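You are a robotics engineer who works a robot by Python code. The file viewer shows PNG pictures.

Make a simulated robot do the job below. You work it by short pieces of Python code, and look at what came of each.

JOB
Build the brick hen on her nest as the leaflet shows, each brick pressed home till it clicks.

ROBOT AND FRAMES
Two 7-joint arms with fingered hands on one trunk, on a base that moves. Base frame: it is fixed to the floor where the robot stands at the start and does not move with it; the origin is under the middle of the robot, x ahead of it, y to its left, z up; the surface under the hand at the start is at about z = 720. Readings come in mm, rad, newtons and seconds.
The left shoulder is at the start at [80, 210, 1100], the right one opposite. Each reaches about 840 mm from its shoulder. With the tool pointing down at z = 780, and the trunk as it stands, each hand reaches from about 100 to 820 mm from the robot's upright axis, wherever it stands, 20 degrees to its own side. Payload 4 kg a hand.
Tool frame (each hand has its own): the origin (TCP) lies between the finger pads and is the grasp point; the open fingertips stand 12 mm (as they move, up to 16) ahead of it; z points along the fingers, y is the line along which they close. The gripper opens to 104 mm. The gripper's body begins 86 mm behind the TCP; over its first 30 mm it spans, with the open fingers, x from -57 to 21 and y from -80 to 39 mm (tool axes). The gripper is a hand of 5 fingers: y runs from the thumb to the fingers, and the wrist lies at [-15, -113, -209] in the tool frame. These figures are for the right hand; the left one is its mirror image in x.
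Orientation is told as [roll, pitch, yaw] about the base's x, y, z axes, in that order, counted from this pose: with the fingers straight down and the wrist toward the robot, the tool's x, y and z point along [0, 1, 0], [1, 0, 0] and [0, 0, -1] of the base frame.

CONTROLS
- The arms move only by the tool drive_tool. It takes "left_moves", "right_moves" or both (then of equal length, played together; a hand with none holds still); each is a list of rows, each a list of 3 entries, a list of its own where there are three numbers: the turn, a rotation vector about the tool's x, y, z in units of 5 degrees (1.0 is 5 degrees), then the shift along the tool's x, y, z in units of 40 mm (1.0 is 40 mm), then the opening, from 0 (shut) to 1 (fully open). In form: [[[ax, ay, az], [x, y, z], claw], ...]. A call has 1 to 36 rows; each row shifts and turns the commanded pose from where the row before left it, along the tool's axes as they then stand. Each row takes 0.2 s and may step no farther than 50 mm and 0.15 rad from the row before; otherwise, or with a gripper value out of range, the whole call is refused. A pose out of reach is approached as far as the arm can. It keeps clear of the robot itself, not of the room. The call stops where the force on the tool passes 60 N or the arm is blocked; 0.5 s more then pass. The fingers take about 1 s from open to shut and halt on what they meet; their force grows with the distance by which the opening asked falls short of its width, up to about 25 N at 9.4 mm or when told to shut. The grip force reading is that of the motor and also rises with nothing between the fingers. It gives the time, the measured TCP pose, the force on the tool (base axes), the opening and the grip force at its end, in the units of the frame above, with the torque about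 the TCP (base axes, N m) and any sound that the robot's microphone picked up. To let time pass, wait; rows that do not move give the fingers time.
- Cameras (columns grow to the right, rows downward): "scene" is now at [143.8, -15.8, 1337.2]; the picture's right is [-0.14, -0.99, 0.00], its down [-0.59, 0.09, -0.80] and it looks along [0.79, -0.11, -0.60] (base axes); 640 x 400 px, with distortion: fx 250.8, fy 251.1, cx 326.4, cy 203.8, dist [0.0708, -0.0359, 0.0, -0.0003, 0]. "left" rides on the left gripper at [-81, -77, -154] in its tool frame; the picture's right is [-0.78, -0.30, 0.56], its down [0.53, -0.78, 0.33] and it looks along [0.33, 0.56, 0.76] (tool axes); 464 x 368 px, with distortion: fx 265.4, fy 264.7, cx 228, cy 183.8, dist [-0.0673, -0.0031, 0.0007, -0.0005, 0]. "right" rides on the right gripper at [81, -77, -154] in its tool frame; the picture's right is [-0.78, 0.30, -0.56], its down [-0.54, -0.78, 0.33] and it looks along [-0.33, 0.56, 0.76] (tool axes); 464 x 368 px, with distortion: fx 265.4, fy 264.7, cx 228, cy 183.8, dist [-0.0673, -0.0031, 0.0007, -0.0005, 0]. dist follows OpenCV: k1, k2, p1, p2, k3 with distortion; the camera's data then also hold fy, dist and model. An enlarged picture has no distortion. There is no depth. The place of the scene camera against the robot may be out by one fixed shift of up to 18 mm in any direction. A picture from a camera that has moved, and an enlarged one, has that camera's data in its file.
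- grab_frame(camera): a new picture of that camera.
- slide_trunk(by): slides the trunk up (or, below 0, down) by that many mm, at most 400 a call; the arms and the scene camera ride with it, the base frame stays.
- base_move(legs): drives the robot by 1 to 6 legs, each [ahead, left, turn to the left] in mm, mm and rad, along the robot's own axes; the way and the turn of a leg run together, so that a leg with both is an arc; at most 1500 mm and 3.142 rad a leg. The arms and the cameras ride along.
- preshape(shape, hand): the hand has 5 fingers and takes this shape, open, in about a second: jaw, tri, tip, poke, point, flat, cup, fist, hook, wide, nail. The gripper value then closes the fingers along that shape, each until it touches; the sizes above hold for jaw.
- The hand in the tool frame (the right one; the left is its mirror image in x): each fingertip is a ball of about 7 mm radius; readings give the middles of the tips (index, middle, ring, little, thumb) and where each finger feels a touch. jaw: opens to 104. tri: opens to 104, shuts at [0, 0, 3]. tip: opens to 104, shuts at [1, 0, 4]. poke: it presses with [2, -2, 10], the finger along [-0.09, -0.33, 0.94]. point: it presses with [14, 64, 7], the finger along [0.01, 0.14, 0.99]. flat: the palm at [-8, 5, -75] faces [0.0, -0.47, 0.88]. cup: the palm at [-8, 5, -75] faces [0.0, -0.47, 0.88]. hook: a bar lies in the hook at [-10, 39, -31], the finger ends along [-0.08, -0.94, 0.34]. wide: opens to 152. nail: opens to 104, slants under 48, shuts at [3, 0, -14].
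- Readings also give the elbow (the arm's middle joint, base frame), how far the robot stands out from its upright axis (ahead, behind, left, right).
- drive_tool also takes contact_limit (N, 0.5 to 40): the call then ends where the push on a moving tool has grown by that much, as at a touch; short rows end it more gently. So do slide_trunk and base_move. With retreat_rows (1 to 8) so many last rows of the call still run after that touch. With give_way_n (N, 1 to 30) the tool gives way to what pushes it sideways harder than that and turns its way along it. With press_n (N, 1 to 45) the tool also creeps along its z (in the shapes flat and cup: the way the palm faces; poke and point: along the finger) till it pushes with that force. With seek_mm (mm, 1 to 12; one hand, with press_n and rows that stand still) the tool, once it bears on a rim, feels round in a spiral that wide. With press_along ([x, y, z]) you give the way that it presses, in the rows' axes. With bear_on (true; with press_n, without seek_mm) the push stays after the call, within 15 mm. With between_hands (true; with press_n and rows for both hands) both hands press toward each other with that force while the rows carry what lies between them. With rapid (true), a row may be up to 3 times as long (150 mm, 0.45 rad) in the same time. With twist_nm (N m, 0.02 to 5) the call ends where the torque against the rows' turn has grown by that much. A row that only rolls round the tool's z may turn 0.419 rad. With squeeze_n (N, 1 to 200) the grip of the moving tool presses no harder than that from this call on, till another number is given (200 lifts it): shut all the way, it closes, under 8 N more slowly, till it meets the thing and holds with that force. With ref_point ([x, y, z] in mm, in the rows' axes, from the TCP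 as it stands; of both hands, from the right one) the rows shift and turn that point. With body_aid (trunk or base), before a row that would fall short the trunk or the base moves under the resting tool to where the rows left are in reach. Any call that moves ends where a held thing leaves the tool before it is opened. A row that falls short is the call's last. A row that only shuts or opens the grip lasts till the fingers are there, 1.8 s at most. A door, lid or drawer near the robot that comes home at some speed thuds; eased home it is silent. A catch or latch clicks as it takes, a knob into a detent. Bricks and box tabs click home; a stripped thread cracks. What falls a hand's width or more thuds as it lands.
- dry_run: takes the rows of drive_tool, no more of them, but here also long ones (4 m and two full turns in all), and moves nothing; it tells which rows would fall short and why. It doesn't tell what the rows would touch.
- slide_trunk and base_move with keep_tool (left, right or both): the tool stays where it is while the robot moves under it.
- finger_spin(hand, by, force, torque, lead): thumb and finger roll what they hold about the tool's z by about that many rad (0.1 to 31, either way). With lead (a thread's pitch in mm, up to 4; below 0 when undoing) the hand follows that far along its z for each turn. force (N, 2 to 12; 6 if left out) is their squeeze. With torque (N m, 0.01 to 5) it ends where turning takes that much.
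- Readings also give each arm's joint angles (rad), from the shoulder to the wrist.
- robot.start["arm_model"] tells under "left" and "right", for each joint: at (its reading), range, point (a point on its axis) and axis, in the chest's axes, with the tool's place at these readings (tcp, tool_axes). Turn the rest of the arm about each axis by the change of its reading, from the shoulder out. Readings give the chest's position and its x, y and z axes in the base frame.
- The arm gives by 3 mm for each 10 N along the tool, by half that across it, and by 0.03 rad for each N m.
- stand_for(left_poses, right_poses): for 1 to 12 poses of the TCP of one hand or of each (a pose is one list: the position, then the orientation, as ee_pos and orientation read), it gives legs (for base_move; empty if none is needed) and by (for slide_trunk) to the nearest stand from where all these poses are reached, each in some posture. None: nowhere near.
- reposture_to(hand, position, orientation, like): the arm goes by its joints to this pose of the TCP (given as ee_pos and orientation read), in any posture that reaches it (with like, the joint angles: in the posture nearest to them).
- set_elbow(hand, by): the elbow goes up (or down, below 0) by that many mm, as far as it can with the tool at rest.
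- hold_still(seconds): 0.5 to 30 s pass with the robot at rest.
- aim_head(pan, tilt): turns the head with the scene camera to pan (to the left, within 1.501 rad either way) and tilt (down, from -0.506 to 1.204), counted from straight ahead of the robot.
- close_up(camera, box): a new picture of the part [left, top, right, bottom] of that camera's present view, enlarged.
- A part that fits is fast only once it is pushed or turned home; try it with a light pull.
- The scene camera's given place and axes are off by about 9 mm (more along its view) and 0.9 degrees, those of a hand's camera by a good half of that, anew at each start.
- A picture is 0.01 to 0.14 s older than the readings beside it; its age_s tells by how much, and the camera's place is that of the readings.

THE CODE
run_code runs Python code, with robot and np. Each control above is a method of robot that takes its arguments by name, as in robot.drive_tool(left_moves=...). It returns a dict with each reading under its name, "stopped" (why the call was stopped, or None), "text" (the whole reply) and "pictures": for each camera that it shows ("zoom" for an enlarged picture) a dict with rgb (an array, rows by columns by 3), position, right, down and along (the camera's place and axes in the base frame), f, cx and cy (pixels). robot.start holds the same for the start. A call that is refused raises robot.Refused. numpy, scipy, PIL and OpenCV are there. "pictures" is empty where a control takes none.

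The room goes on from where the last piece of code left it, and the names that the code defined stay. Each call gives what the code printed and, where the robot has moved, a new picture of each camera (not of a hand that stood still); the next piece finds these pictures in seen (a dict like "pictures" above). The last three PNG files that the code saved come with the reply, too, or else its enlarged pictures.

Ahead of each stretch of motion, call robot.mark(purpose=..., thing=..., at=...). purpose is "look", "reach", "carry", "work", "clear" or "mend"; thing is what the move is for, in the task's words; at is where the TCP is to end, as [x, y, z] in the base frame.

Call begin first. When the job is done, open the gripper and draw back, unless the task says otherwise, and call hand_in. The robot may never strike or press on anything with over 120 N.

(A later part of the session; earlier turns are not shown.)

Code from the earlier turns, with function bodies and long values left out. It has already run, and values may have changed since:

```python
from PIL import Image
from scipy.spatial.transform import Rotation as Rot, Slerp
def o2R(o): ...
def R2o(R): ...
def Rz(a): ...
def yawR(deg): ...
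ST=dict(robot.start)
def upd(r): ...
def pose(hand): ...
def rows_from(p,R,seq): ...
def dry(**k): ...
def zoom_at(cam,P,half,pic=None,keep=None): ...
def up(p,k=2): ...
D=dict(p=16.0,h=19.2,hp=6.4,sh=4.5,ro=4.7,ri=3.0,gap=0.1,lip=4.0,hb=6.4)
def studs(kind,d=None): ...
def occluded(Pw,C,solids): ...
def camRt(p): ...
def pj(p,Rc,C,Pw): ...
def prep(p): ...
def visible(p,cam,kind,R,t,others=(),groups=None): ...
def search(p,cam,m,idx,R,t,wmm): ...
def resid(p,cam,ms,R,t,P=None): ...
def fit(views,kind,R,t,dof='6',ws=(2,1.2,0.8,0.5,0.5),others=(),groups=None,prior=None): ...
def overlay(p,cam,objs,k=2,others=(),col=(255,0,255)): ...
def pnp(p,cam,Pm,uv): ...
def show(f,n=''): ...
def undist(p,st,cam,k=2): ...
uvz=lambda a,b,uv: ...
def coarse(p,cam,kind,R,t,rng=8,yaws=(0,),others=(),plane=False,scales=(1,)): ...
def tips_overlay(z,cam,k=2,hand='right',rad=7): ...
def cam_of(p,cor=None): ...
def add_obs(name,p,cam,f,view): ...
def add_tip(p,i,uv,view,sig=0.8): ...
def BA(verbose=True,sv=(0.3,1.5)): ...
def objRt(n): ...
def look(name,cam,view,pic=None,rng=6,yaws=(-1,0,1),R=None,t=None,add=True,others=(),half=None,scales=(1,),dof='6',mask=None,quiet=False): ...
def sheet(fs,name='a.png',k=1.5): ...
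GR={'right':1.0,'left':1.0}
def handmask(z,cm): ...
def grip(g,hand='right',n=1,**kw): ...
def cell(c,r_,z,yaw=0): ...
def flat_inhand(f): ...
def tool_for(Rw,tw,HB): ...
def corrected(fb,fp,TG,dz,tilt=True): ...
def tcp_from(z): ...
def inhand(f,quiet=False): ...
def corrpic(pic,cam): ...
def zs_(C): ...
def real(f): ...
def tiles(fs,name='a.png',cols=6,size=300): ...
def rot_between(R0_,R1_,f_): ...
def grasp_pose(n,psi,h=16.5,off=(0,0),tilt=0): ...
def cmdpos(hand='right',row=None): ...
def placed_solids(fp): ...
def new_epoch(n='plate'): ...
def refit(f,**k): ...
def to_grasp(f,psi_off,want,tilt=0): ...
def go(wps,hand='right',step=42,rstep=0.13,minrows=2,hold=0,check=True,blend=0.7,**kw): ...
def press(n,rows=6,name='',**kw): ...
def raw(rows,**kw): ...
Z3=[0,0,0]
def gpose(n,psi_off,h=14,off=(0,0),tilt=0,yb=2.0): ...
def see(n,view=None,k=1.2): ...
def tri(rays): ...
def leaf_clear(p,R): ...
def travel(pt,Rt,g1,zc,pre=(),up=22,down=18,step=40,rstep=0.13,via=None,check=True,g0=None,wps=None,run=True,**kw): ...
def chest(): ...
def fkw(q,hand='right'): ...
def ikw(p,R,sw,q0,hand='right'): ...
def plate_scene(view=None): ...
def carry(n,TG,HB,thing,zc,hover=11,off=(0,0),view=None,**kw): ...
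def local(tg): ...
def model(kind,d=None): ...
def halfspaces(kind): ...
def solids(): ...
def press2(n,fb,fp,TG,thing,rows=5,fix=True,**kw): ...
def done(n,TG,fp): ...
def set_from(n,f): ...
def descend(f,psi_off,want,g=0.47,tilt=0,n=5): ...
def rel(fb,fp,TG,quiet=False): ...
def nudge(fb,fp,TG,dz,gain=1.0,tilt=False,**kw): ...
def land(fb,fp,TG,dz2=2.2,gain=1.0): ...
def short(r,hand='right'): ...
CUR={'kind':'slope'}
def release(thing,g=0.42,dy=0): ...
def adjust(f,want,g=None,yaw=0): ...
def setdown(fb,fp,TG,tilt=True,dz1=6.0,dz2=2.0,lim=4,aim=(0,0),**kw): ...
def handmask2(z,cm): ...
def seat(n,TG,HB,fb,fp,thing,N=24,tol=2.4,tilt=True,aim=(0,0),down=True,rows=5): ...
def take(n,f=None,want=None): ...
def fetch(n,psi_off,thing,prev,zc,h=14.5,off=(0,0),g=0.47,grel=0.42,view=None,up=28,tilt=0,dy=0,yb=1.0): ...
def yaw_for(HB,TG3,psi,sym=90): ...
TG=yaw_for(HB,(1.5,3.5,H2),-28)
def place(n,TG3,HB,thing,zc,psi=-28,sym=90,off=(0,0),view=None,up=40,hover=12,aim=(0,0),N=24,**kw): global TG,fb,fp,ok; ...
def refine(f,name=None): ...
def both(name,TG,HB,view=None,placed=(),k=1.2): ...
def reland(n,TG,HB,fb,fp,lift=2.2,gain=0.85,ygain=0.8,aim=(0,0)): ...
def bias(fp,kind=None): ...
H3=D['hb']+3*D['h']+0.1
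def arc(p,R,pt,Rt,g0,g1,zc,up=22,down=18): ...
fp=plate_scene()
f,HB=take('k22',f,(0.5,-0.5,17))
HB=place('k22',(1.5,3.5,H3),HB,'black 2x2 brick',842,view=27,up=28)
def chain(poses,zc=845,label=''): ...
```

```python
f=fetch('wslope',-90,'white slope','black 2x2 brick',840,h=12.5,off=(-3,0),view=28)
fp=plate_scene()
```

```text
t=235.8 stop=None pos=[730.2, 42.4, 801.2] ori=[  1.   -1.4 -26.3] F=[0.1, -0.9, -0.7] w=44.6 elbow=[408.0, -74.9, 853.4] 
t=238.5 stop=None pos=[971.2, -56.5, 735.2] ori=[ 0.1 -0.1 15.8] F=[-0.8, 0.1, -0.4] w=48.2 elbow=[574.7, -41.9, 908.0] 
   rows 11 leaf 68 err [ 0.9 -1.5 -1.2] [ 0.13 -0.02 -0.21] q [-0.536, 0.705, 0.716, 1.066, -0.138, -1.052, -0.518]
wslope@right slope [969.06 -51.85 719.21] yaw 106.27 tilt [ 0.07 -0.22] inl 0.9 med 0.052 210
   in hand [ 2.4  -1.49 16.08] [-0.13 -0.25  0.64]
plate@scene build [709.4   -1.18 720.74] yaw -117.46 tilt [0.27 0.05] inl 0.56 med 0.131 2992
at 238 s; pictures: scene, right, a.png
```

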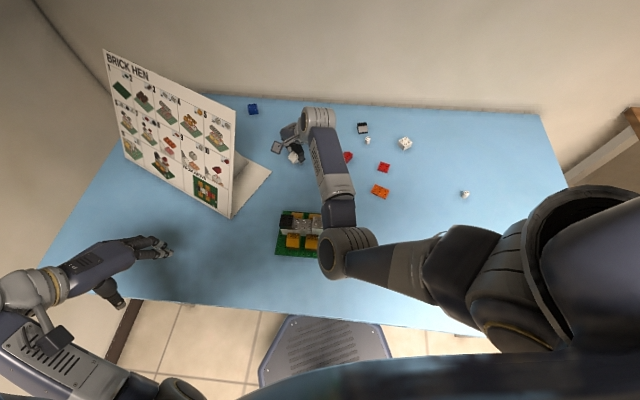

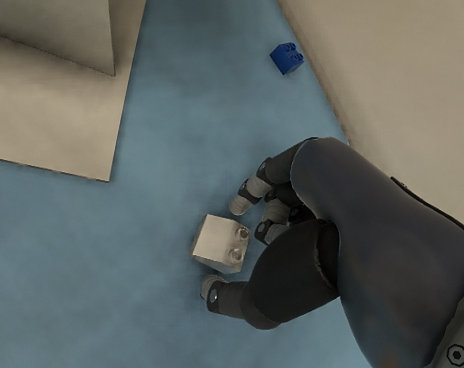

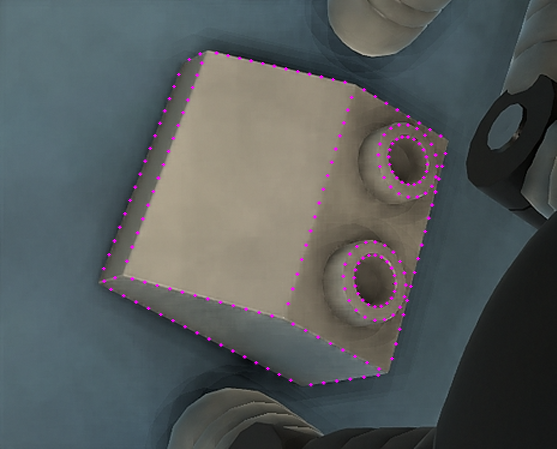

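```python
f,HB=take('wslope',f,(3,-1,16))
HB=place('wslope',(3.5,3.5,H3,0),HB,'white slope',848,sym=0,off=(6,0),view=29,up=30,hover=13,aim=(0.15,0))
```

```text
t=240.2 stop=None pos=[970.9, -56.0, 735.3] ori=[ 0.1 -0.1 15.8] F=[-0.2, -0.3, 0.2] w=23.2 elbow=[573.1, -42.4, 909.5] {'right_touch': [[0.0, 15.1, 3.7], None, None, None, [0.3, -18.0, 2.9]]}
wslope@right slope [969.13 -51.76 719.48] yaw 105.79 tilt [ 0.32 -0.16] inl 0.86 med 0.062 198
   in hand [ 1.85 -1.2  15.82] [ 0.15 -0.26  0.15]
   to [713.7   9.8 799.1] [-3.000e-01 -1.000e-01  1.525e+02]
t=245.1 stop=None pos=[713.2, 9.8, 810.5] ori=[-2.000e-01  1.000e-01  1.526e+02] F=[-0.9, 0.1, -0.2] w=22.9 elbow=[616.2, -242.1, 956.9] {'right_touch': [[1.8, 15.3, 4.9], None, None, None, [3.4, -16.6, 3.3]]}
   rows 22 leaf 69 err [-0.5 -0.  -1.6] [-0.17 -0.14  0.11] q [0.323, 0.902, -1.185, 1.379, 1.471, -1.904, -1.744]
   plate [710.8  -2.  720.7] -117.46 [-0.14  0.12] inl 0.63 | brick inl 0.93 188   in hand [ 3.9  -1.06 15.46] [ 0.36 -1.86 -1.19]
   brick - target (plate axes): [ 8.67 -0.99 10.94] [ 0.42 -1.54 -1.04]
t=246.2 stop=None pos=[717.4, 16.2, 803.4] ori=[ -1.4  -0.5 154. ] F=[0.4, 0.3, 1.6] w=22.9 elbow=[627.6, -248.6, 971.1] {'right_touch': [[1.9, 15.3, 3.7], None, None, None, [3.2, -16.3, 2.8]]}
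   e0 [ 0.   0.3 -0.8]
   plate [710.7  -1.5 720.5] -117.48 [-0.1   0.08] inl 0.59 | brick inl 0.91 188   in hand [ 3.81 -1.01 15.4 ] [ 0.35 -1.69 -1.38]
   brick - target (plate axes): [-0.3  -0.24  3.42] [-0.35 -0.2   0.04]
   off 0.28
t=247.4 stop=None pos=[717.3, 16.7, 796.9] ori=[ -1.6  -0.5 154. ] F=[0.9, -3.1, 23.0] w=24.2 elbow=[624.0, -245.7, 965.6] {'right_touch': [[1.3, 14.8, 3.8], None, None, None, [1.7, -16.3, 3.2]], 'heard': 'click'}
   plate [710.4  -1.6 720.9] -117.46 [-0.2   0.15] inl 0.6 | brick inl 0.87 149   in hand [ 3.4  -0.64 14.44] [-0.39 -1.9  -1.02]
   brick - target (plate axes): [-0.82 -0.87 -0.82] [-1.04 -0.19  0.41]
OK
at 247 s; pictures: scene, right, a.png
```

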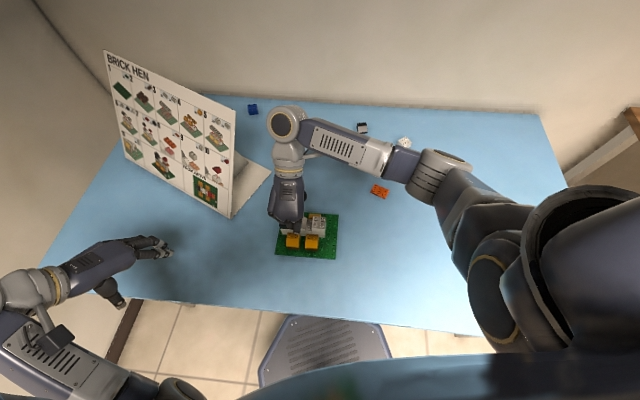

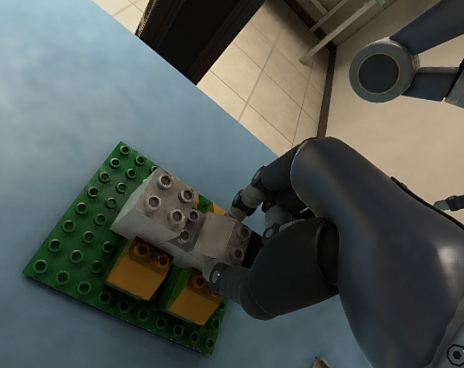

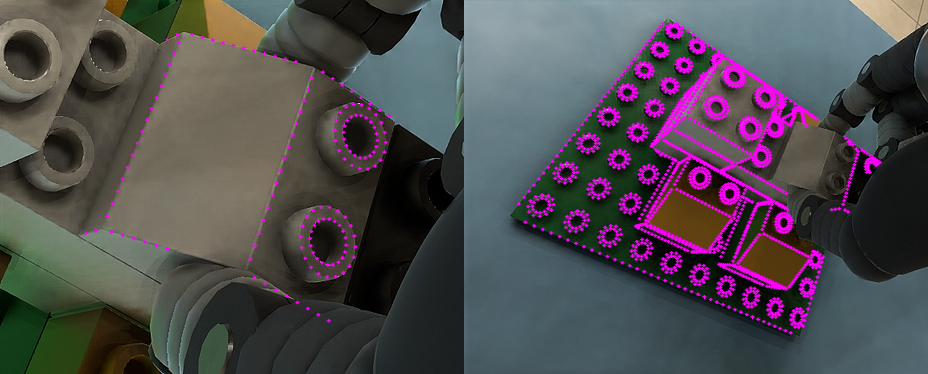

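```python
done('wslope',TG,fp); BA(False)
H4=D['hb']+4*D['h']+0.2
f=fetch('rplate',0,'red 2x2 plate','white slope',840,h=12.5,g=0.46,view=30,yb=0.5)
print(ST['right_fingertips'])
fp=plate_scene()
```

```text
right [ 0.2 -3.9  4.4  3.6 -1.9 15.2] sd [0.3 0.3 0.5 0.6 0.5 0.8]
scene [  5.8  -4.8 -16.1 -19.2  -5.3   0.8] sd [0.5 0.5 0.8 0.9 0.9 1. ]
z,s [720.  -0.] [0.6 0.8]
t=249.1 stop=None pos=[716.9, 16.9, 796.7] ori=[ -1.6  -0.5 154. ] F=[0.1, -0.5, 0.6] w=44.0 elbow=[627.5, -247.0, 969.5] 
t=253.3 stop=None pos=[828.8, -298.3, 736.2] ori=[ 0.  -0.3 44.5] F=[0.6, -0.4, -0.4] w=47.8 elbow=[459.2, -348.3, 942.1] 
   rows 19 leaf 84 err [ 1.5 -1.4 -0. ] [ 0.2 -0.2  0.1] q [1.178, 0.846, -1.267, 1.185, 1.365, -1.182, -1.091]
rplate@right p2x2 [ 827.5  -298.45  719.  ] yaw 44.37 tilt [-0.47 -0.06] inl 0.98 med 0.063 262
   in hand [ 1.22 -0.97 16.82] [-4.000e-01 -2.000e-02 -9.007e+01]
[[0.4, 31.1, 3.0], [-8.7, -4.1, -46.5], [-24.7, -7.1, -55.9], [-35.7, -9.5, -62.3], [-0.1, -31.4, 3.6]]
plate@scene build [ 7.0935e+02 -5.2000e-01  7.2064e+02] yaw -117.49 tilt [0.3  0.01] inl 0.72 med 0.121 2912
at 253 s; pictures: scene, right, a.png
```

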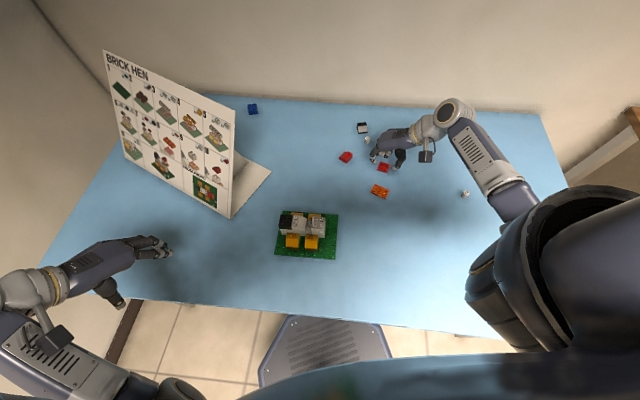

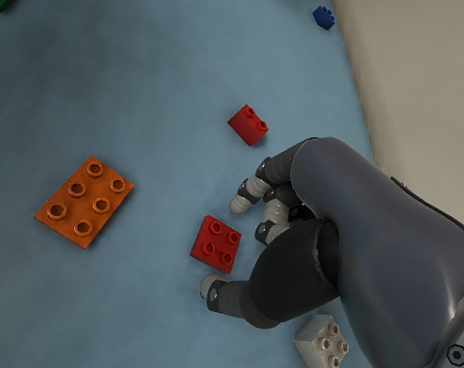

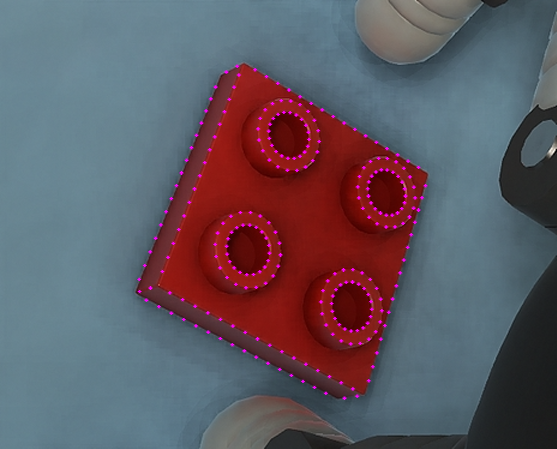

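```python
g=look('oplate','right',30,seen['right'],rng=5,mask=handmask); set_from('oplate',g)
set_from('rplate',f)
r=raw([(Z3,[0.6,0,3.0],0.39),(Z3,[0,0,1.5],0.38),(Z3,Z3,0.38),(Z3,Z3,0.38)],press_n=3)
f=see('rplate'); print(ST['right_fingertips'])
```

```text
oplate@right p2x3 [ 753.45 -246.06  719.27] yaw 38.73 tilt [-0.32 -0.06] inl 0.98 med 0.05 340
t=254.6 stop=None pos=[828.9, -297.1, 732.0] ori=[ 0.1 -0.4 44.5] F=[1.0, -0.7, 6.0] w=37.4 elbow=[458.8, -344.8, 945.0] {'right_touch': [[2.4, 29.1, 12.1], None, None, None, [3.9, -29.8, 12.1]]}
rplate@right p2x2 [ 826.9  -296.33  721.05] yaw 44.54 tilt [-0.2 -0. ] inl 0.96 med 0.058 259
   in hand [ 0.21 -0.53 12.61] [ -0.17   0.24 -90.04]
[[0.5, 27.5, 3.6], [-8.7, -4.1, -46.5], [-24.9, -7.6, -55.0], [-37.3, -8.0, -61.6], [-0.5, -26.3, 3.0]]
at 255 s; pictures: scene, right, a.png
```

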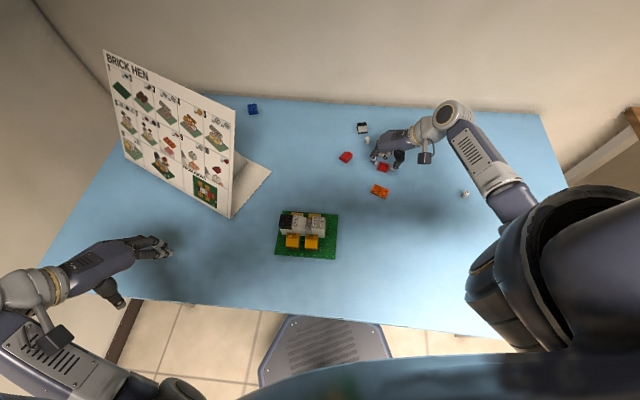

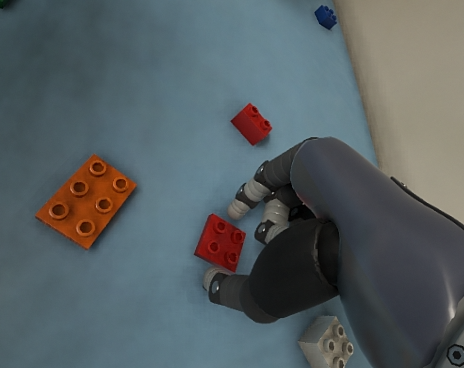

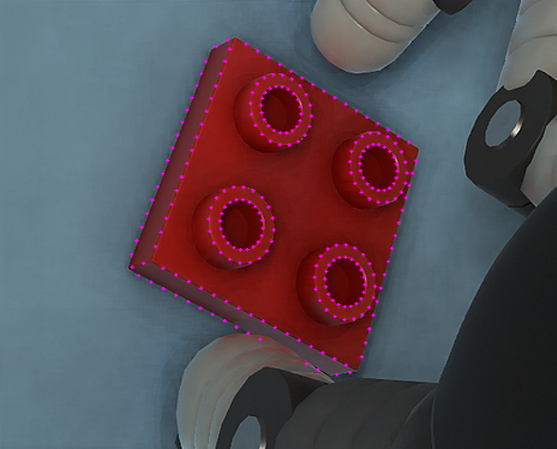

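```python
r=raw([(Z3,Z3,0),(Z3,Z3,0)],press_n=4,squeeze_n=12); print(r['right_fingertips'],r['right_gripper_force'],cmdpos())
f=look('rplate','right',None,rng=4,mask=handmask2,add=False); HB=inhand(f); sheet([f],k=1.5)
```

```text
t=255.5 stop=None pos=[828.8, -298.4, 732.6] ori=[ 0.1 -0.4 44.5] F=[0.0, 0.6, 4.6] w=20.9 elbow=[460.0, -347.6, 944.5] {'right_touch': [[1.7, 16.1, 9.6], None, None, None, [0.5, -20.5, 8.7]]}
[[0.1, 18.5, 4.9], [-8.7, -4.1, -46.5], [-24.9, -7.6, -55.0], [-37.3, -8.0, -61.6], [-0.2, -23.2, 3.7]] 5.8 [ 828.25570896 -296.6800034   731.14913187]
rplate@right p2x2 [ 827.6  -297.47  719.64] yaw 44.33 tilt [-0.51  0.03] inl 0.92 med 0.065 249
   in hand [ 0.22 -1.51 13.69] [ -0.3    0.12 -90.14]
at 256 s; pictures: scene, right, a.png
```

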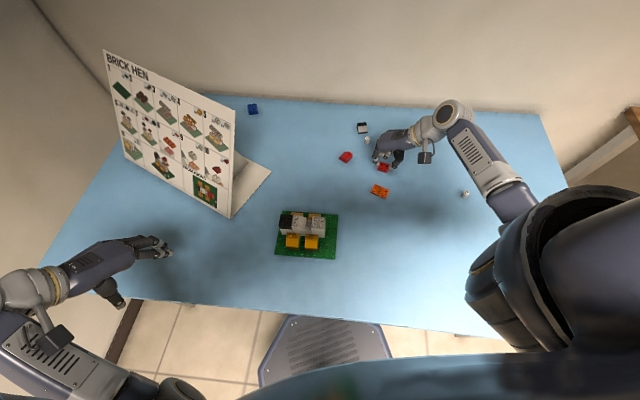

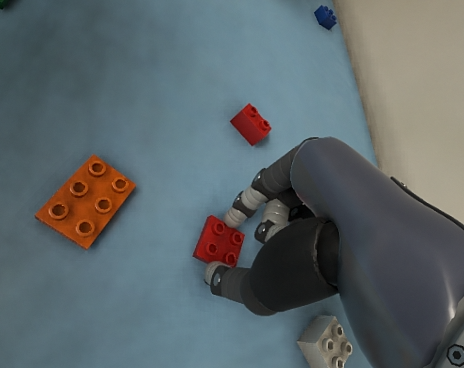

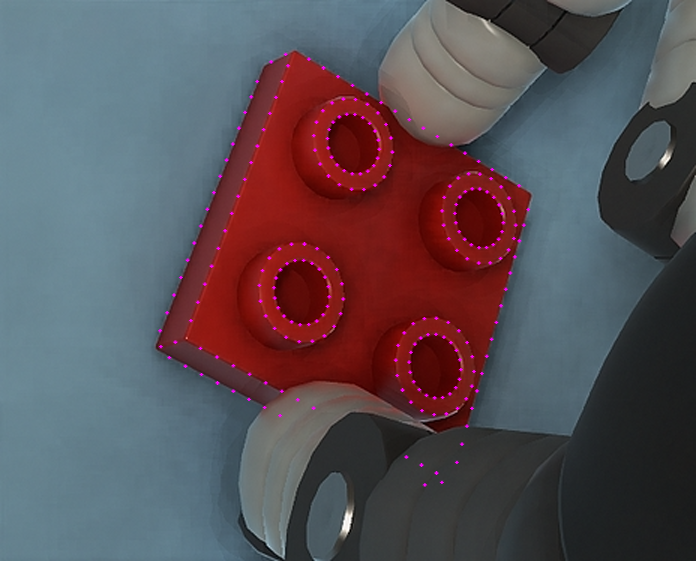

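```python
pt,Rt=tool_for(*cell(*yaw_for(HB,(6.5,3.5,H4),-28)),HB)
robot.mark(purpose='carry',thing='red 2x2 plate',at=pt.tolist())
r=raw([(Z3,Z3,0),(Z3,[0,0,-4],0),(Z3,[0,0,-8],0),(Z3,[0,0,-8],0)]); print(r['right_fingertips'],r['right_gripper_force'])
p,R=pose('right')
f=look('rplate','right',None,R=R@HB[0],t=p+R@HB[1],rng=4,mask=handmask2,add=False); HB=inhand(f); sheet([f],k=1.5)
```

```text
t=257.0 stop=stopped in row 4 (right hand): the held thing left the tool; the commanded pose is now the measured one pos=[827.4, -296.5, 746.0] ori=[-0.1 -0.2 44.6] F=[0.1, 0.7, -0.3] w=4.3 elbow=[460.0, -348.9, 941.8] 
[[1.6, 8.7, 5.2], [-9.3, -3.8, -48.2], [-24.9, -7.6, -55.0], [-36.5, -8.2, -61.8], [-0.7, -11.8, 2.9]] 0.0
rplate@right p2x2 [ 828.58 -297.37  719.49] yaw 45.44 tilt [-0.79  0.24] inl 0.86 med 0.068 206
   in hand [-0.3  -0.7  27.22] [-6.500e-01 -8.000e-02 -8.912e+01]
at 257 s; pictures: scene, right, a.png
```

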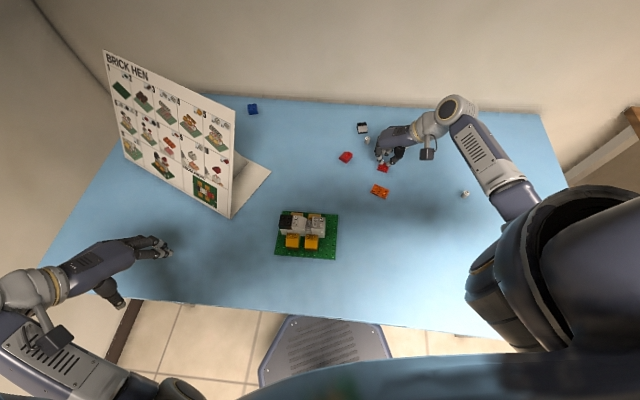

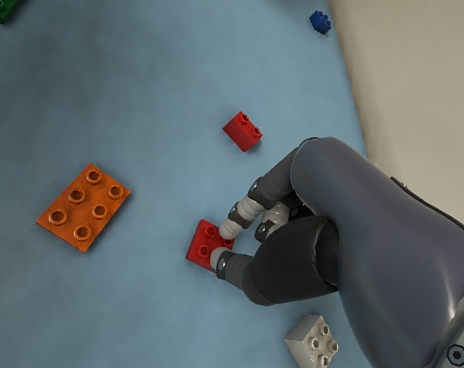

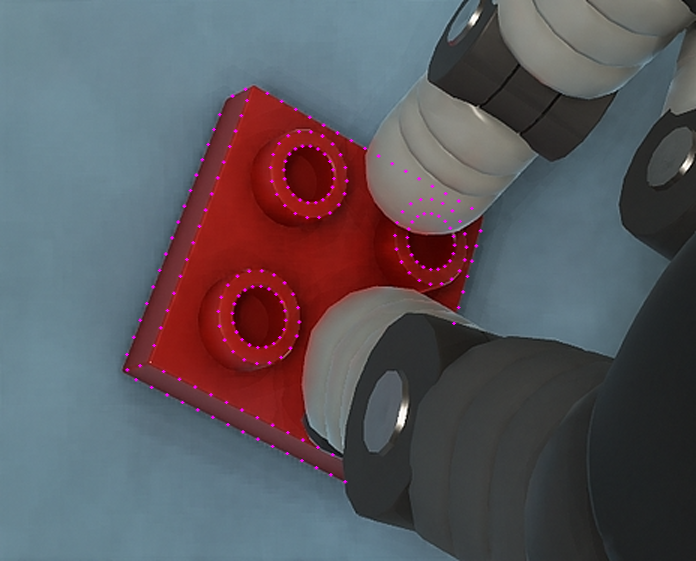

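```python
set_from('rplate',f)
robot.mark(purpose='mend',thing='red 2x2 plate',at=[828,-297,725])
r=upd(robot.preshape(shape='nail',hand='right')); GR['right']=1.0; short(r); print(r['right_fingertips'])
r=raw([(Z3,Z3,0.41)]); print(r['right_fingertips'])
f=see('rplate')
z=zoom_at('right',pose('right')[0]+[0,0,5],75); Image.fromarray(tips_overlay(z,cam_of(z))).save('b.png')
```

```text
t=257.9 stop=None pos=[827.3, -296.5, 746.1] ori=[-0.1 -0.2 44.6] F=[0.3, 0.3, -0.4] w=94.9 elbow=[460.0, -348.9, 941.8] 
[[0.4, 53.2, 4.6], [-9.6, -3.9, -46.3], [-24.9, -7.6, -55.0], [-36.5, -8.2, -61.8], [-0.1, -57.8, 1.8]]
t=259.8 stop=None pos=[827.4, -296.5, 746.0] ori=[-0.1 -0.2 44.6] F=[-0.1, 0.4, 0.2] w=42.2 elbow=[460.0, -348.9, 941.8] 
[[1.6, 28.2, -14.7], [-9.6, -3.9, -46.3], [-24.5, -7.5, -55.9], [-37.0, -7.1, -62.5], [1.3, -29.2, -14.9]]
rplate@right p2x2 [ 828.44 -297.41  719.55] yaw 45.38 tilt [-0.53  0.11] inl 0.99 med 0.06 250
   in hand [-0.28 -0.76 27.17] [-3.700e-01  1.000e-02 -8.918e+01]
at 260 s; pictures: scene, right, a.png, b.png
```

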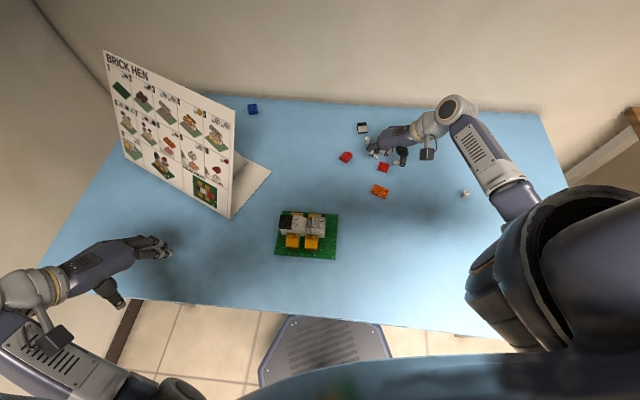

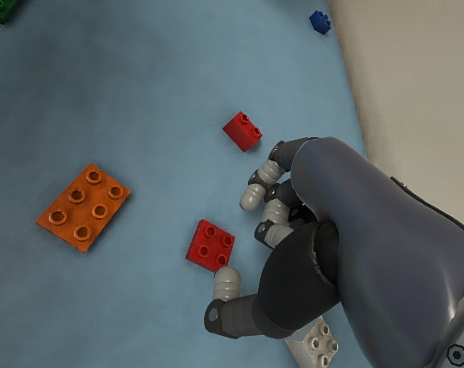

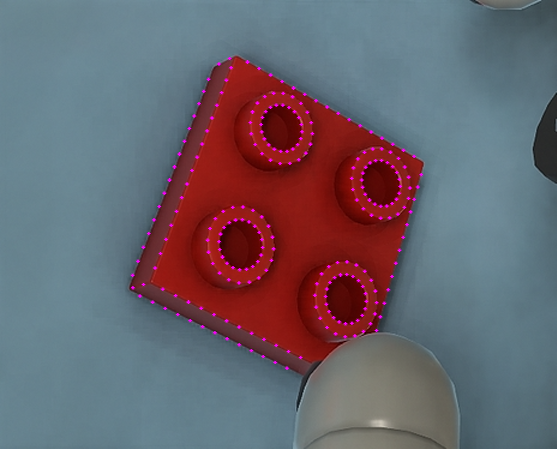

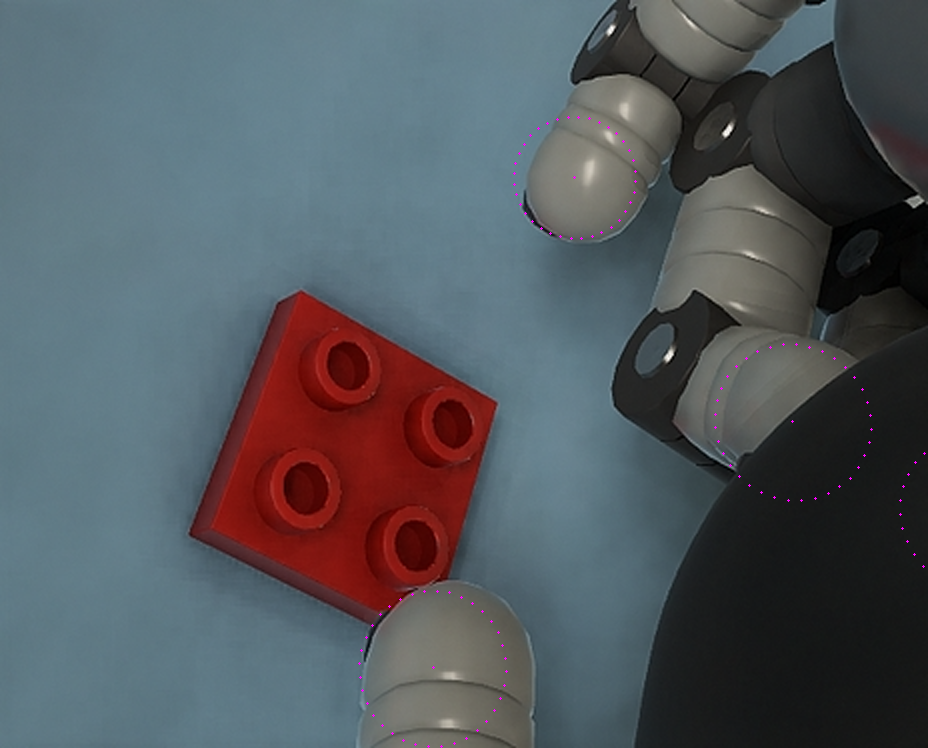

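```python
r=raw([([0,0,-0.15],[-1.2,0,8],0.41),(Z3,[-1,0,12],0.41),(Z3,[0,0,7],0.41),(Z3,[0,0,2],0.41)])
r=raw([(Z3,Z3,0.41)]*4,press_n=3); print(r['right_fingertips'])
f=see('rplate')
```

```text
t=260.9 stop=None pos=[830.8, -299.1, 718.3] ori=[ 0.1 -0.3 45. ] F=[0.2, -0.4, 0.6] w=42.6 elbow=[462.8, -342.5, 937.9] 
t=262.0 stop=None pos=[829.7, -298.3, 714.0] ori=[ 0.1 -0.3 45. ] F=[0.7, -0.7, 0.5] w=42.6 elbow=[459.0, -341.3, 935.9] 
[[1.3, 28.1, -13.6], [-9.6, -3.9, -46.3], [-25.2, -7.2, -55.5], [-37.0, -7.1, -62.5], [1.3, -29.2, -14.9]]
rplate@right p2x2 [ 829.32 -297.92  719.51] yaw 45.33 tilt [-0.61  0.08] inl 0.91 med 0.076 253
   in hand [ 1.91 -1.21 -5.58] [-5.60e-01  3.00e-02 -8.97e+01]
at 262 s; pictures: scene, right, a.png
```

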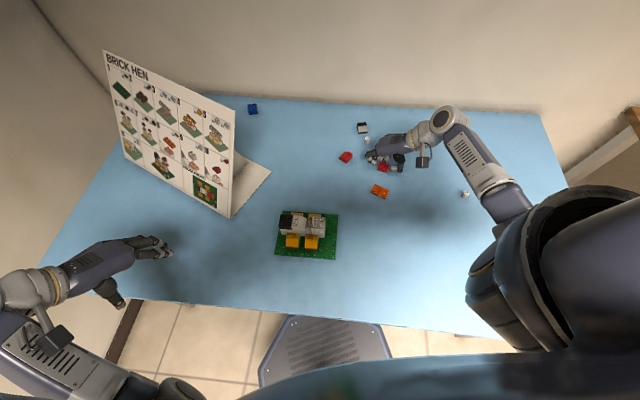

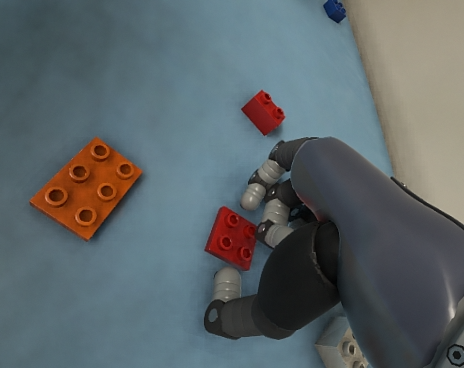

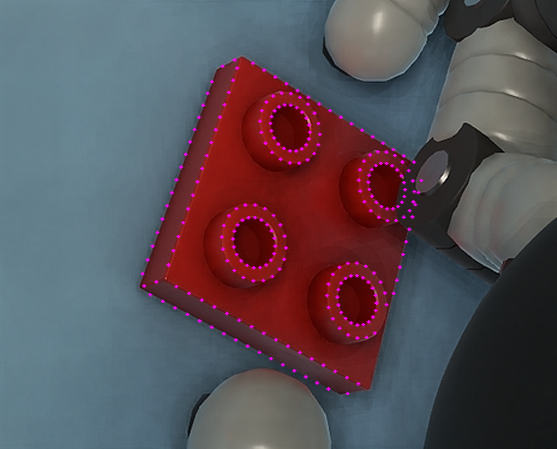

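```python
r=raw([(Z3,[0,0,0.6],0.40),(Z3,Z3,0.40),(Z3,Z3,0.40),(Z3,Z3,0.40)],press_n=3)
if r['right_ft_force'][2]>1.5:
    r=raw([(Z3,Z3,0)]*3,press_n=3,squeeze_n=7); print(r['right_fingertips'],r['right_gripper_force'],cmdpos())
    f=look('rplate','right',None,rng=4,mask=handmask2,add=False); HB=inhand(f); sheet([f],k=1.5)
```

```text
t=263.2 stop=None pos=[830.3, -298.7, 713.4] ori=[ 0.1 -0.5 45. ] F=[-0.3, -0.6, 4.0] w=42.0 elbow=[462.4, -341.5, 940.2] {'right_touch': [[4.1, 23.8, -7.0], None, None, None, [-0.8, -24.1, -7.1]]}
t=264.3 stop=None pos=[830.4, -298.4, 713.3] ori=[ 0.2 -0.3 45.1] F=[-0.9, 0.5, 2.7] w=28.1 elbow=[462.4, -341.5, 940.2] {'right_touch': [[1.1, 14.5, -11.1], None, None, None, [0.2, -17.2, -11.1]]}
[[1.7, 20.1, -13.9], [-9.3, -4.3, -48.3], [-24.9, -7.2, -56.4], [-36.5, -7.8, -63.4], [1.9, -23.2, -14.7]] 7.0 [ 830.51333737 -297.53052763  712.12332812]
rplate@right p2x2 [ 827.64 -297.02  719.55] yaw 46.0 tilt [-0.4   0.13] inl 0.91 med 0.071 234
   in hand [ 2.38 -1.66 -6.74] [ -0.44   0.2  -89.04]
at 264 s; pictures: scene, right, a.png
```

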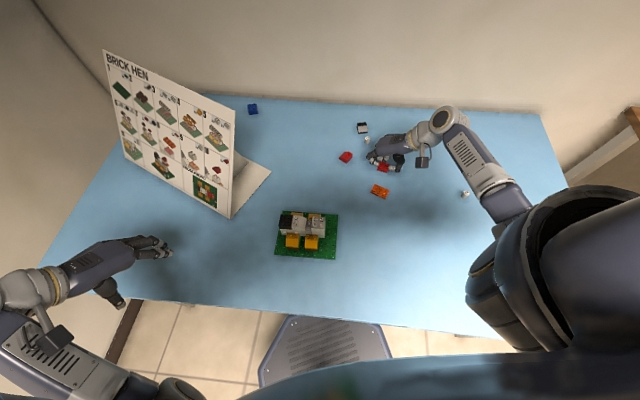

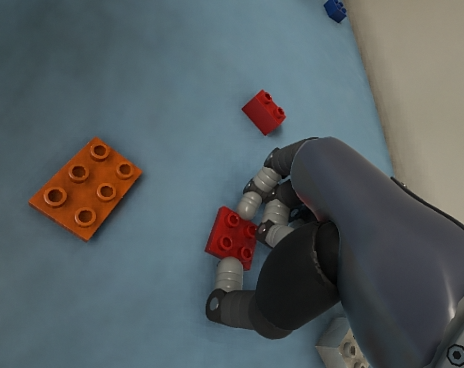

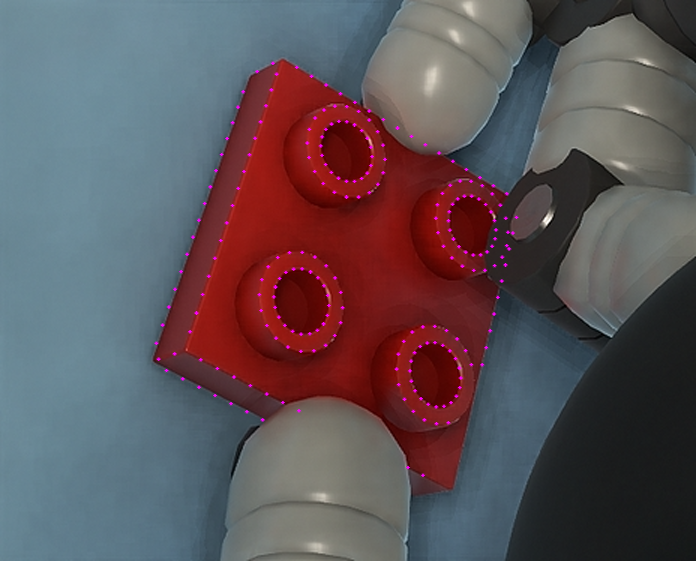

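```python
pt,Rt=tool_for(*cell(*yaw_for(HB,(6.5,3.5,H4),-28)),HB)
robot.mark(purpose='carry',thing='red 2x2 plate',at=pt.tolist())
r=raw([(Z3,[0,0,-5],0),(Z3,[0,0,-8],0),(Z3,[0,0,-8],0),(Z3,[0,0,-10],0)]); print(r['right_fingertips'],r['right_gripper_force'])
p,R=pose('right')
f=look('rplate','right',None,R=R@HB[0],t=p+R@HB[1],rng=4,yaws=(-4,-2,0,2,4),mask=handmask2,add=False); HB=inhand(f); sheet([f],k=1.5)
```

```text
t=265.6 stop=None pos=[829.1, -299.2, 744.8] ori=[ 0.1 -0.3 45.4] F=[0.1, -0.6, 0.2] w=25.6 elbow=[462.7, -343.9, 942.9] {'right_touch': [[0.2, 15.1, -10.6], None, None, None, [0.6, -17.4, -9.3]]}
[[2.8, 19.5, -12.7], [-9.4, -3.0, -58.5], [-25.5, -4.6, -65.0], [-35.9, -6.0, -69.8], [1.6, -22.4, -14.0]] 6.9
rplate@right p2x2 [ 827.17 -298.25  750.24] yaw 46.18 tilt [-3.76  3.2 ] inl 0.95 med 0.059 239
   in hand [ 2.36 -1.15 -4.92] [ -4.99   0.15 -89.13]
at 266 s; pictures: scene, right, a.png
```

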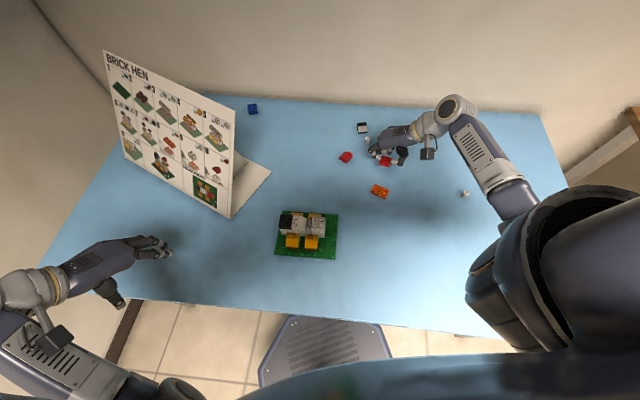

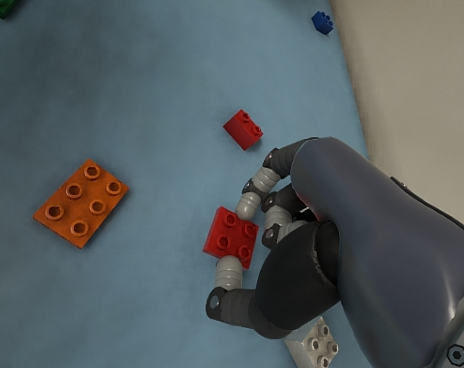

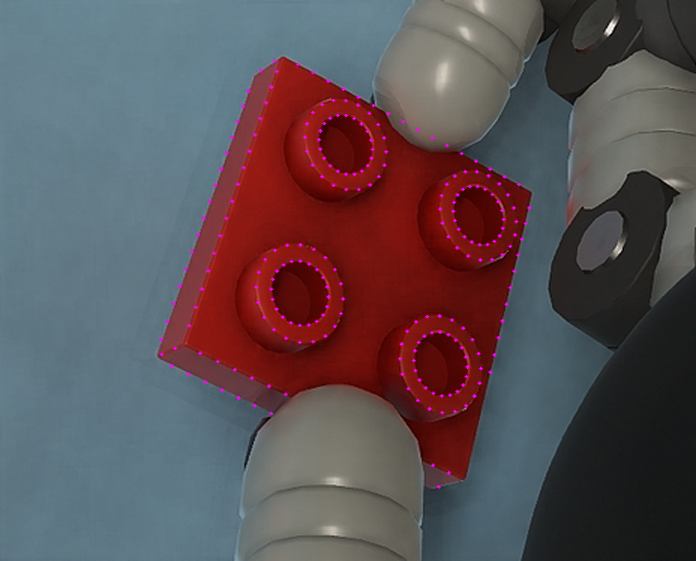

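```python
TG=yaw_for(HB,(6.5,3.5,H4),-28)
pt,Rt=tool_for(*cell(*TG),HB); print(pt,np.degrees(R2o(Rt)))
p,R=pose('right'); d=(pt-p)*[1,1,0]
wps=[(p+d*0.08+[0,0,25],rot_between(R,Rt,0.06),0),(np.r_[(p+d*0.6)[:2],pt[2]+36],rot_between(R,Rt,0.65),0),(np.r_[(p+d*0.92)[:2],pt[2]+34],rot_between(R,Rt,0.96),0),(pt+[0,0,24],Rt,0),(pt+[0,0,12],Rt,0)]
r=travel(pt+[0,0,12],Rt,0,836,wps=wps,step=30,rstep=0.11)
fb,fp,HB=both('rplate',TG,HB,view=31)
```

```text
[694.66996435 -31.14147062 797.11756508] [  4.98859076  -0.07669434 -28.37272853]
t=269.3 stop=None pos=[692.5, -28.6, 807.4] ori=[  4.6   0.  -28.2] F=[0.3, 0.2, 0.4] w=25.5 elbow=[408.5, -190.0, 850.0] {'right_touch': [[-1.1, 15.1, -8.6], None, None, None, [-0.5, -16.7, -6.9]]}
   rows 16 leaf 220 err [-2.2  2.5 -1.7] [-0.32  0.26  0.18] q [1.276, 0.155, -2.11, 2.164, -0.461, -1.768, 1.119]
   plate [ 7.098e+02 -2.000e-01  7.205e+02] -117.44 [0.07 0.04] inl 0.6 | brick inl 0.94 242   in hand [ 1.35 -1.22 -3.07] [-16.96   0.85 -89.73]
   brick - target (plate axes): [-0.42 -2.76  8.31] [ -0.73 -12.15  -0.18]
at 269 s; pictures: scene, right, a.png
```

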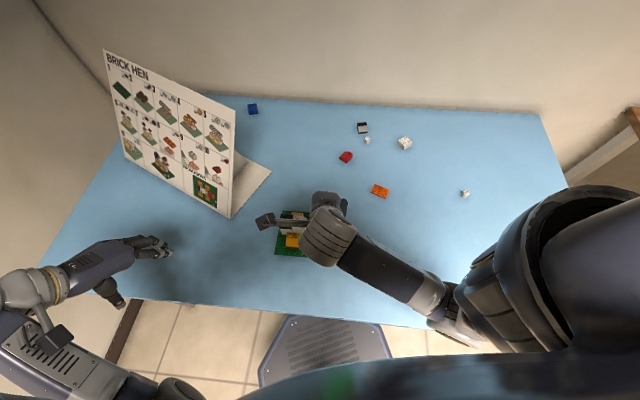

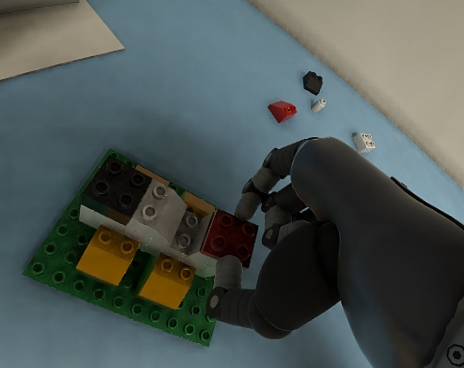

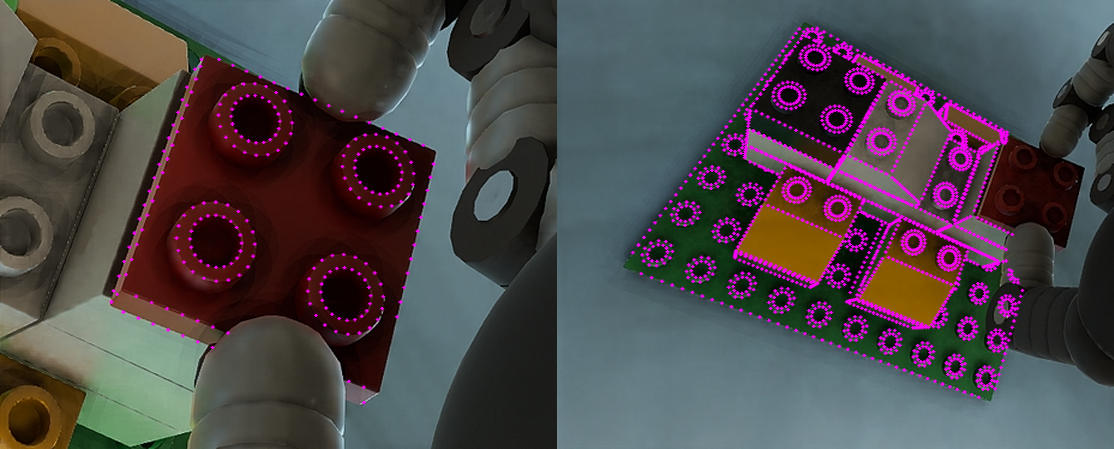

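```python
CUR['kind']='p2x2'
def land_pivot(n,TG,HB,fb,fp,hp=5.0,dz=2.2,lim=3):
    t,e=rel(fb,fp,TG); p,R=pose('right'); nrm=fp['R'].T@fb['R'][:,2]; piv=t+nrm*hp-[0,0,hp]; print('   pivot',piv.round(2))
    pc=cmdpos(); pz,_=tcp_from(fb['z']); e0=(p+pz)/2-pc
    d=fp['R']@np.r_[-(piv[:2]-bias(fp)),0]; w=np.radians([0,0,-e[2]*(abs(e[2])>0.6)]); R2=Rot.from_rotvec(w).as_matrix()@R
    z1=min(0,8.5-piv[2]); z2=dz-piv[2]
    seq=[(p+d+[0,0,z1],R2,0),(p+d+[0,0,z1+(z2-z1)*0.4],R2,0),(p+d+[0,0,z1+(z2-z1)*0.7],R2,0),(p+d+[0,0,z2],R2,0)]
    r=upd(robot.drive_tool(right_moves=rows_from(p-0.35*e0,R,seq),contact_limit=lim)); short(r); print('   e0',e0.round(1))
    p,R=pose('right'); Rl=R.T@fp['R']@Rz(np.radians(TG[3])); tb=HB[1]+HB[0]@[0,0,hp]-Rl@[0,0,hp]
    return both(n,TG,(Rl,tb),k=1.2)
fb,fp,HB=land_pivot('rplate',TG,HB,fb,fp)
```

```text
pivot [-1.48 -2.69  8.2 ]
t=270.4 stop=None pos=[695.9, -32.6, 803.7] ori=[  4.7   0.  -28.1] F=[-0.5, -0.1, 2.4] w=25.6 elbow=[407.4, -198.3, 852.9] {'right_touch': [[-0.3, 15.4, -8.3], None, None, None, [-1.1, -17.1, -7.6]]}
   e0 [-1.8  2.8 -0.9]
   plate [ 7.093e+02 -1.000e-01  7.205e+02] -117.42 [ 0.12 -0.  ] inl 0.58 | brick inl 0.98 238   in hand [ 2.17 -1.15 -3.3 ] [ -4.61   0.56 -89.3 ]
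   brick - target (plate axes): [1.35 1.04 3.9 ] [-0.38  0.26  0.1 ]
at 270 s; pictures: scene, right, a.png
```

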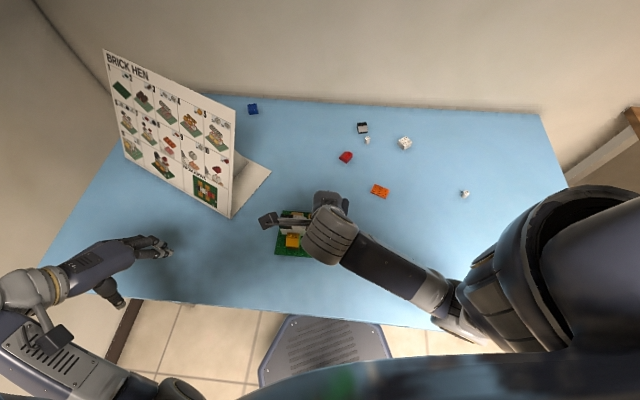

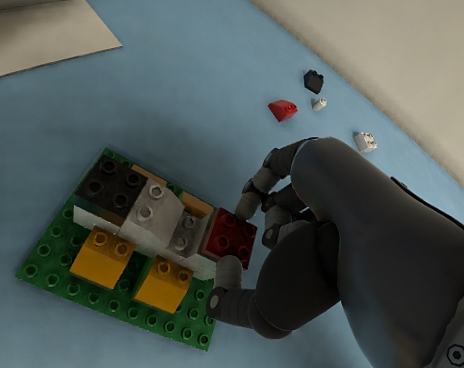

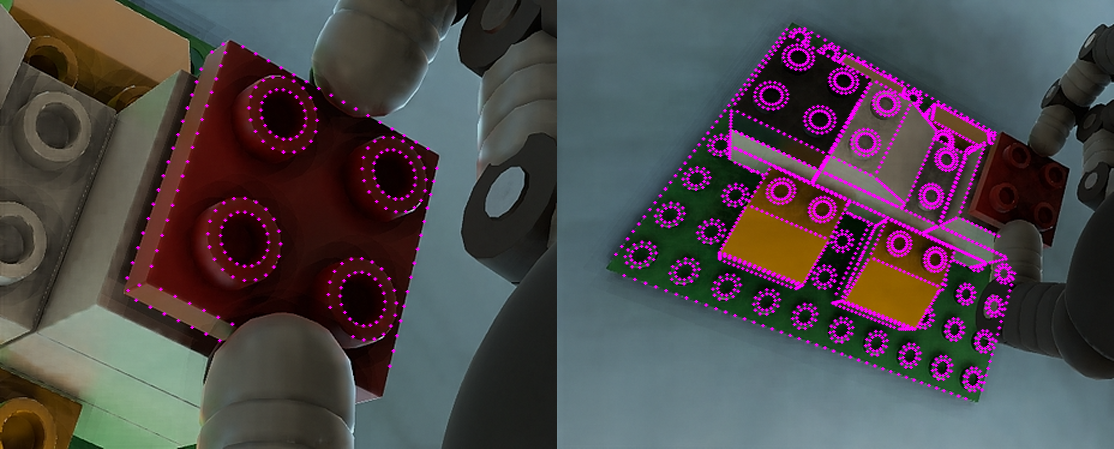

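```python
def press2(n,fb,fp,TG,thing,rows=5,fix=False,**kw):
    p,R=pose('right'); robot.mark(purpose='work',thing=thing,at=(p-[0,0,4]).tolist())
    al=R.T@[0,0,-1.]
    if al[2]<0.9995: kw['press_along']=al.tolist()
    r=upd(robot.drive_tool(right_moves=[[[0,0,0],[0,0,0],0.0]]*rows,press_n=n,**kw)); short(r); return r
r=press2(22,fb,fp,TG,'red 2x2 plate',rows=3,seek_mm=2.2,squeeze_n=11)
fb,fp,HB=both('rplate',TG,HB)
```

```text
t=276.0 stop=stopped in row 3 (right hand): it sank and bears again, or is held from two sides; the commanded pose is now the measured one pos=[695.9, -31.7, 793.9] ori=[  5.   -0.3 -28.2] F=[-0.4, -0.4, 6.1] w=27.3 elbow=[409.5, -213.5, 858.6] {'right_touch': [[-0.2, 14.2, -10.4], None, None, None, [0.2, -16.9, -9.8]], 'the right tool went since the first touch': [0.3, 1.0, -9.1], 'heard': 'click'}
   plate [710.7   1.3 720.4] -117.72 [ 0.11 -0.01] inl 0.57 | brick inl 0.96 233   in hand [ 3.08 -1.8  -9.05] [ -5.11   0.61 -89.45]
   brick - target (plate axes): [ 0.06 -0.07  0.27] [-0.07 -0.01  0.12]
at 276 s; pictures: scene, right, a.png
```

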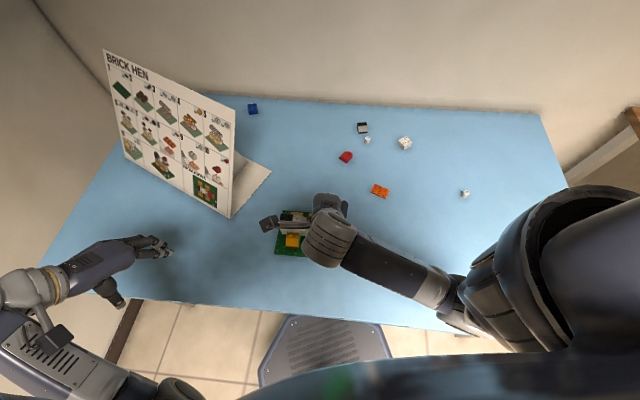

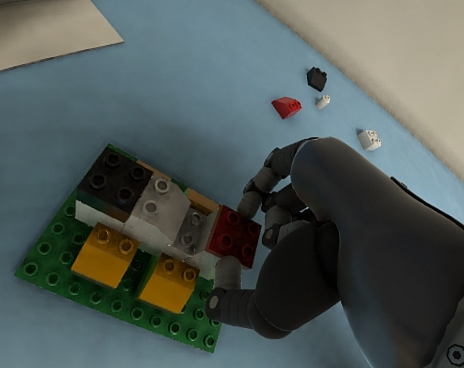

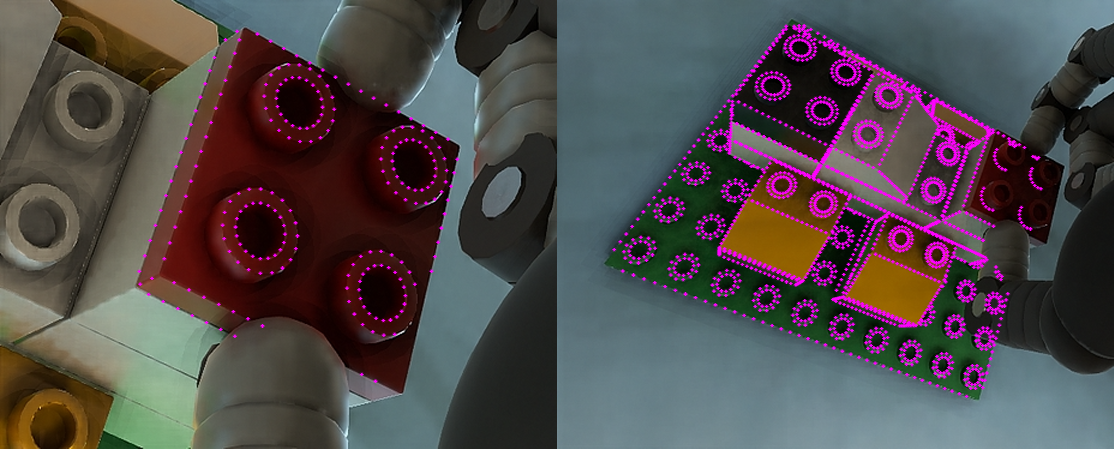

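```python
done('rplate',TG,fp)
pg,Rg=gpose('kslope',90,h=12.5,off=(-3,0),tilt=18,yb=1.0); print(pg,np.degrees(R2o(Rg)))
robot.mark(purpose='clear',thing='red 2x2 plate',at=pose('right')[0].tolist())
r=raw([(Z3,Z3,0.43)],squeeze_n=200)
robot.mark(purpose='reach',thing='black slope',at=pg.tolist())
p,R=pose('right'); ph=pg+[0,0,48]; d=(ph-p)*[1,1,0]
wps=[(p+[0,0,22],R,0.43),(p+d*0.06+[0,0,40],rot_between(R,Rg,0.04),0.44),(np.r_[(p+d*0.3)[:2],p[2]+40],rot_between(R,Rg,0.3),0.45),(np.r_[(p+d*0.92)[:2],ph[2]+12],rot_between(R,Rg,0.95),0.45),(ph,Rg,0.45)]
r=travel(ph,Rg,0.45,840,wps=wps)
r=upd(robot.preshape(shape='tip',hand='right')); GR['right']=1.0; short(r)
f=see('kslope',32)
```

```text
[ 998.48056448 -307.94567524  736.04710214] [  18.            0.         -103.91174645]
t=278.4 stop=None pos=[695.5, -30.3, 794.8] ori=[  4.9  -0.2 -28.2] F=[-0.9, -0.5, -0.7] w=43.7 elbow=[412.3, -213.7, 857.4] 
Traceback (most recent call last):
  File "code105", line 9, in <module>
    r=travel(ph,Rg,0.45,840,wps=wps)
  File "code49", line 14, in travel
    if 'every row' not in t: raise RuntimeError(t)
                             ^^^^^^^^^^^^^^^^^^^^^
RuntimeError: right hand would fall short: row 7, 8, 9, 10, 11, 12, 13, 14 (row 7: joint 1 at its end (1 is at the shoulder); short by 14.0 mm and 0.035 rad; another posture of the arm reaches the last pose; with body_aid the robot looks for a place from which the rows are in reach)
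at 278 s; pictures: scene, right
```

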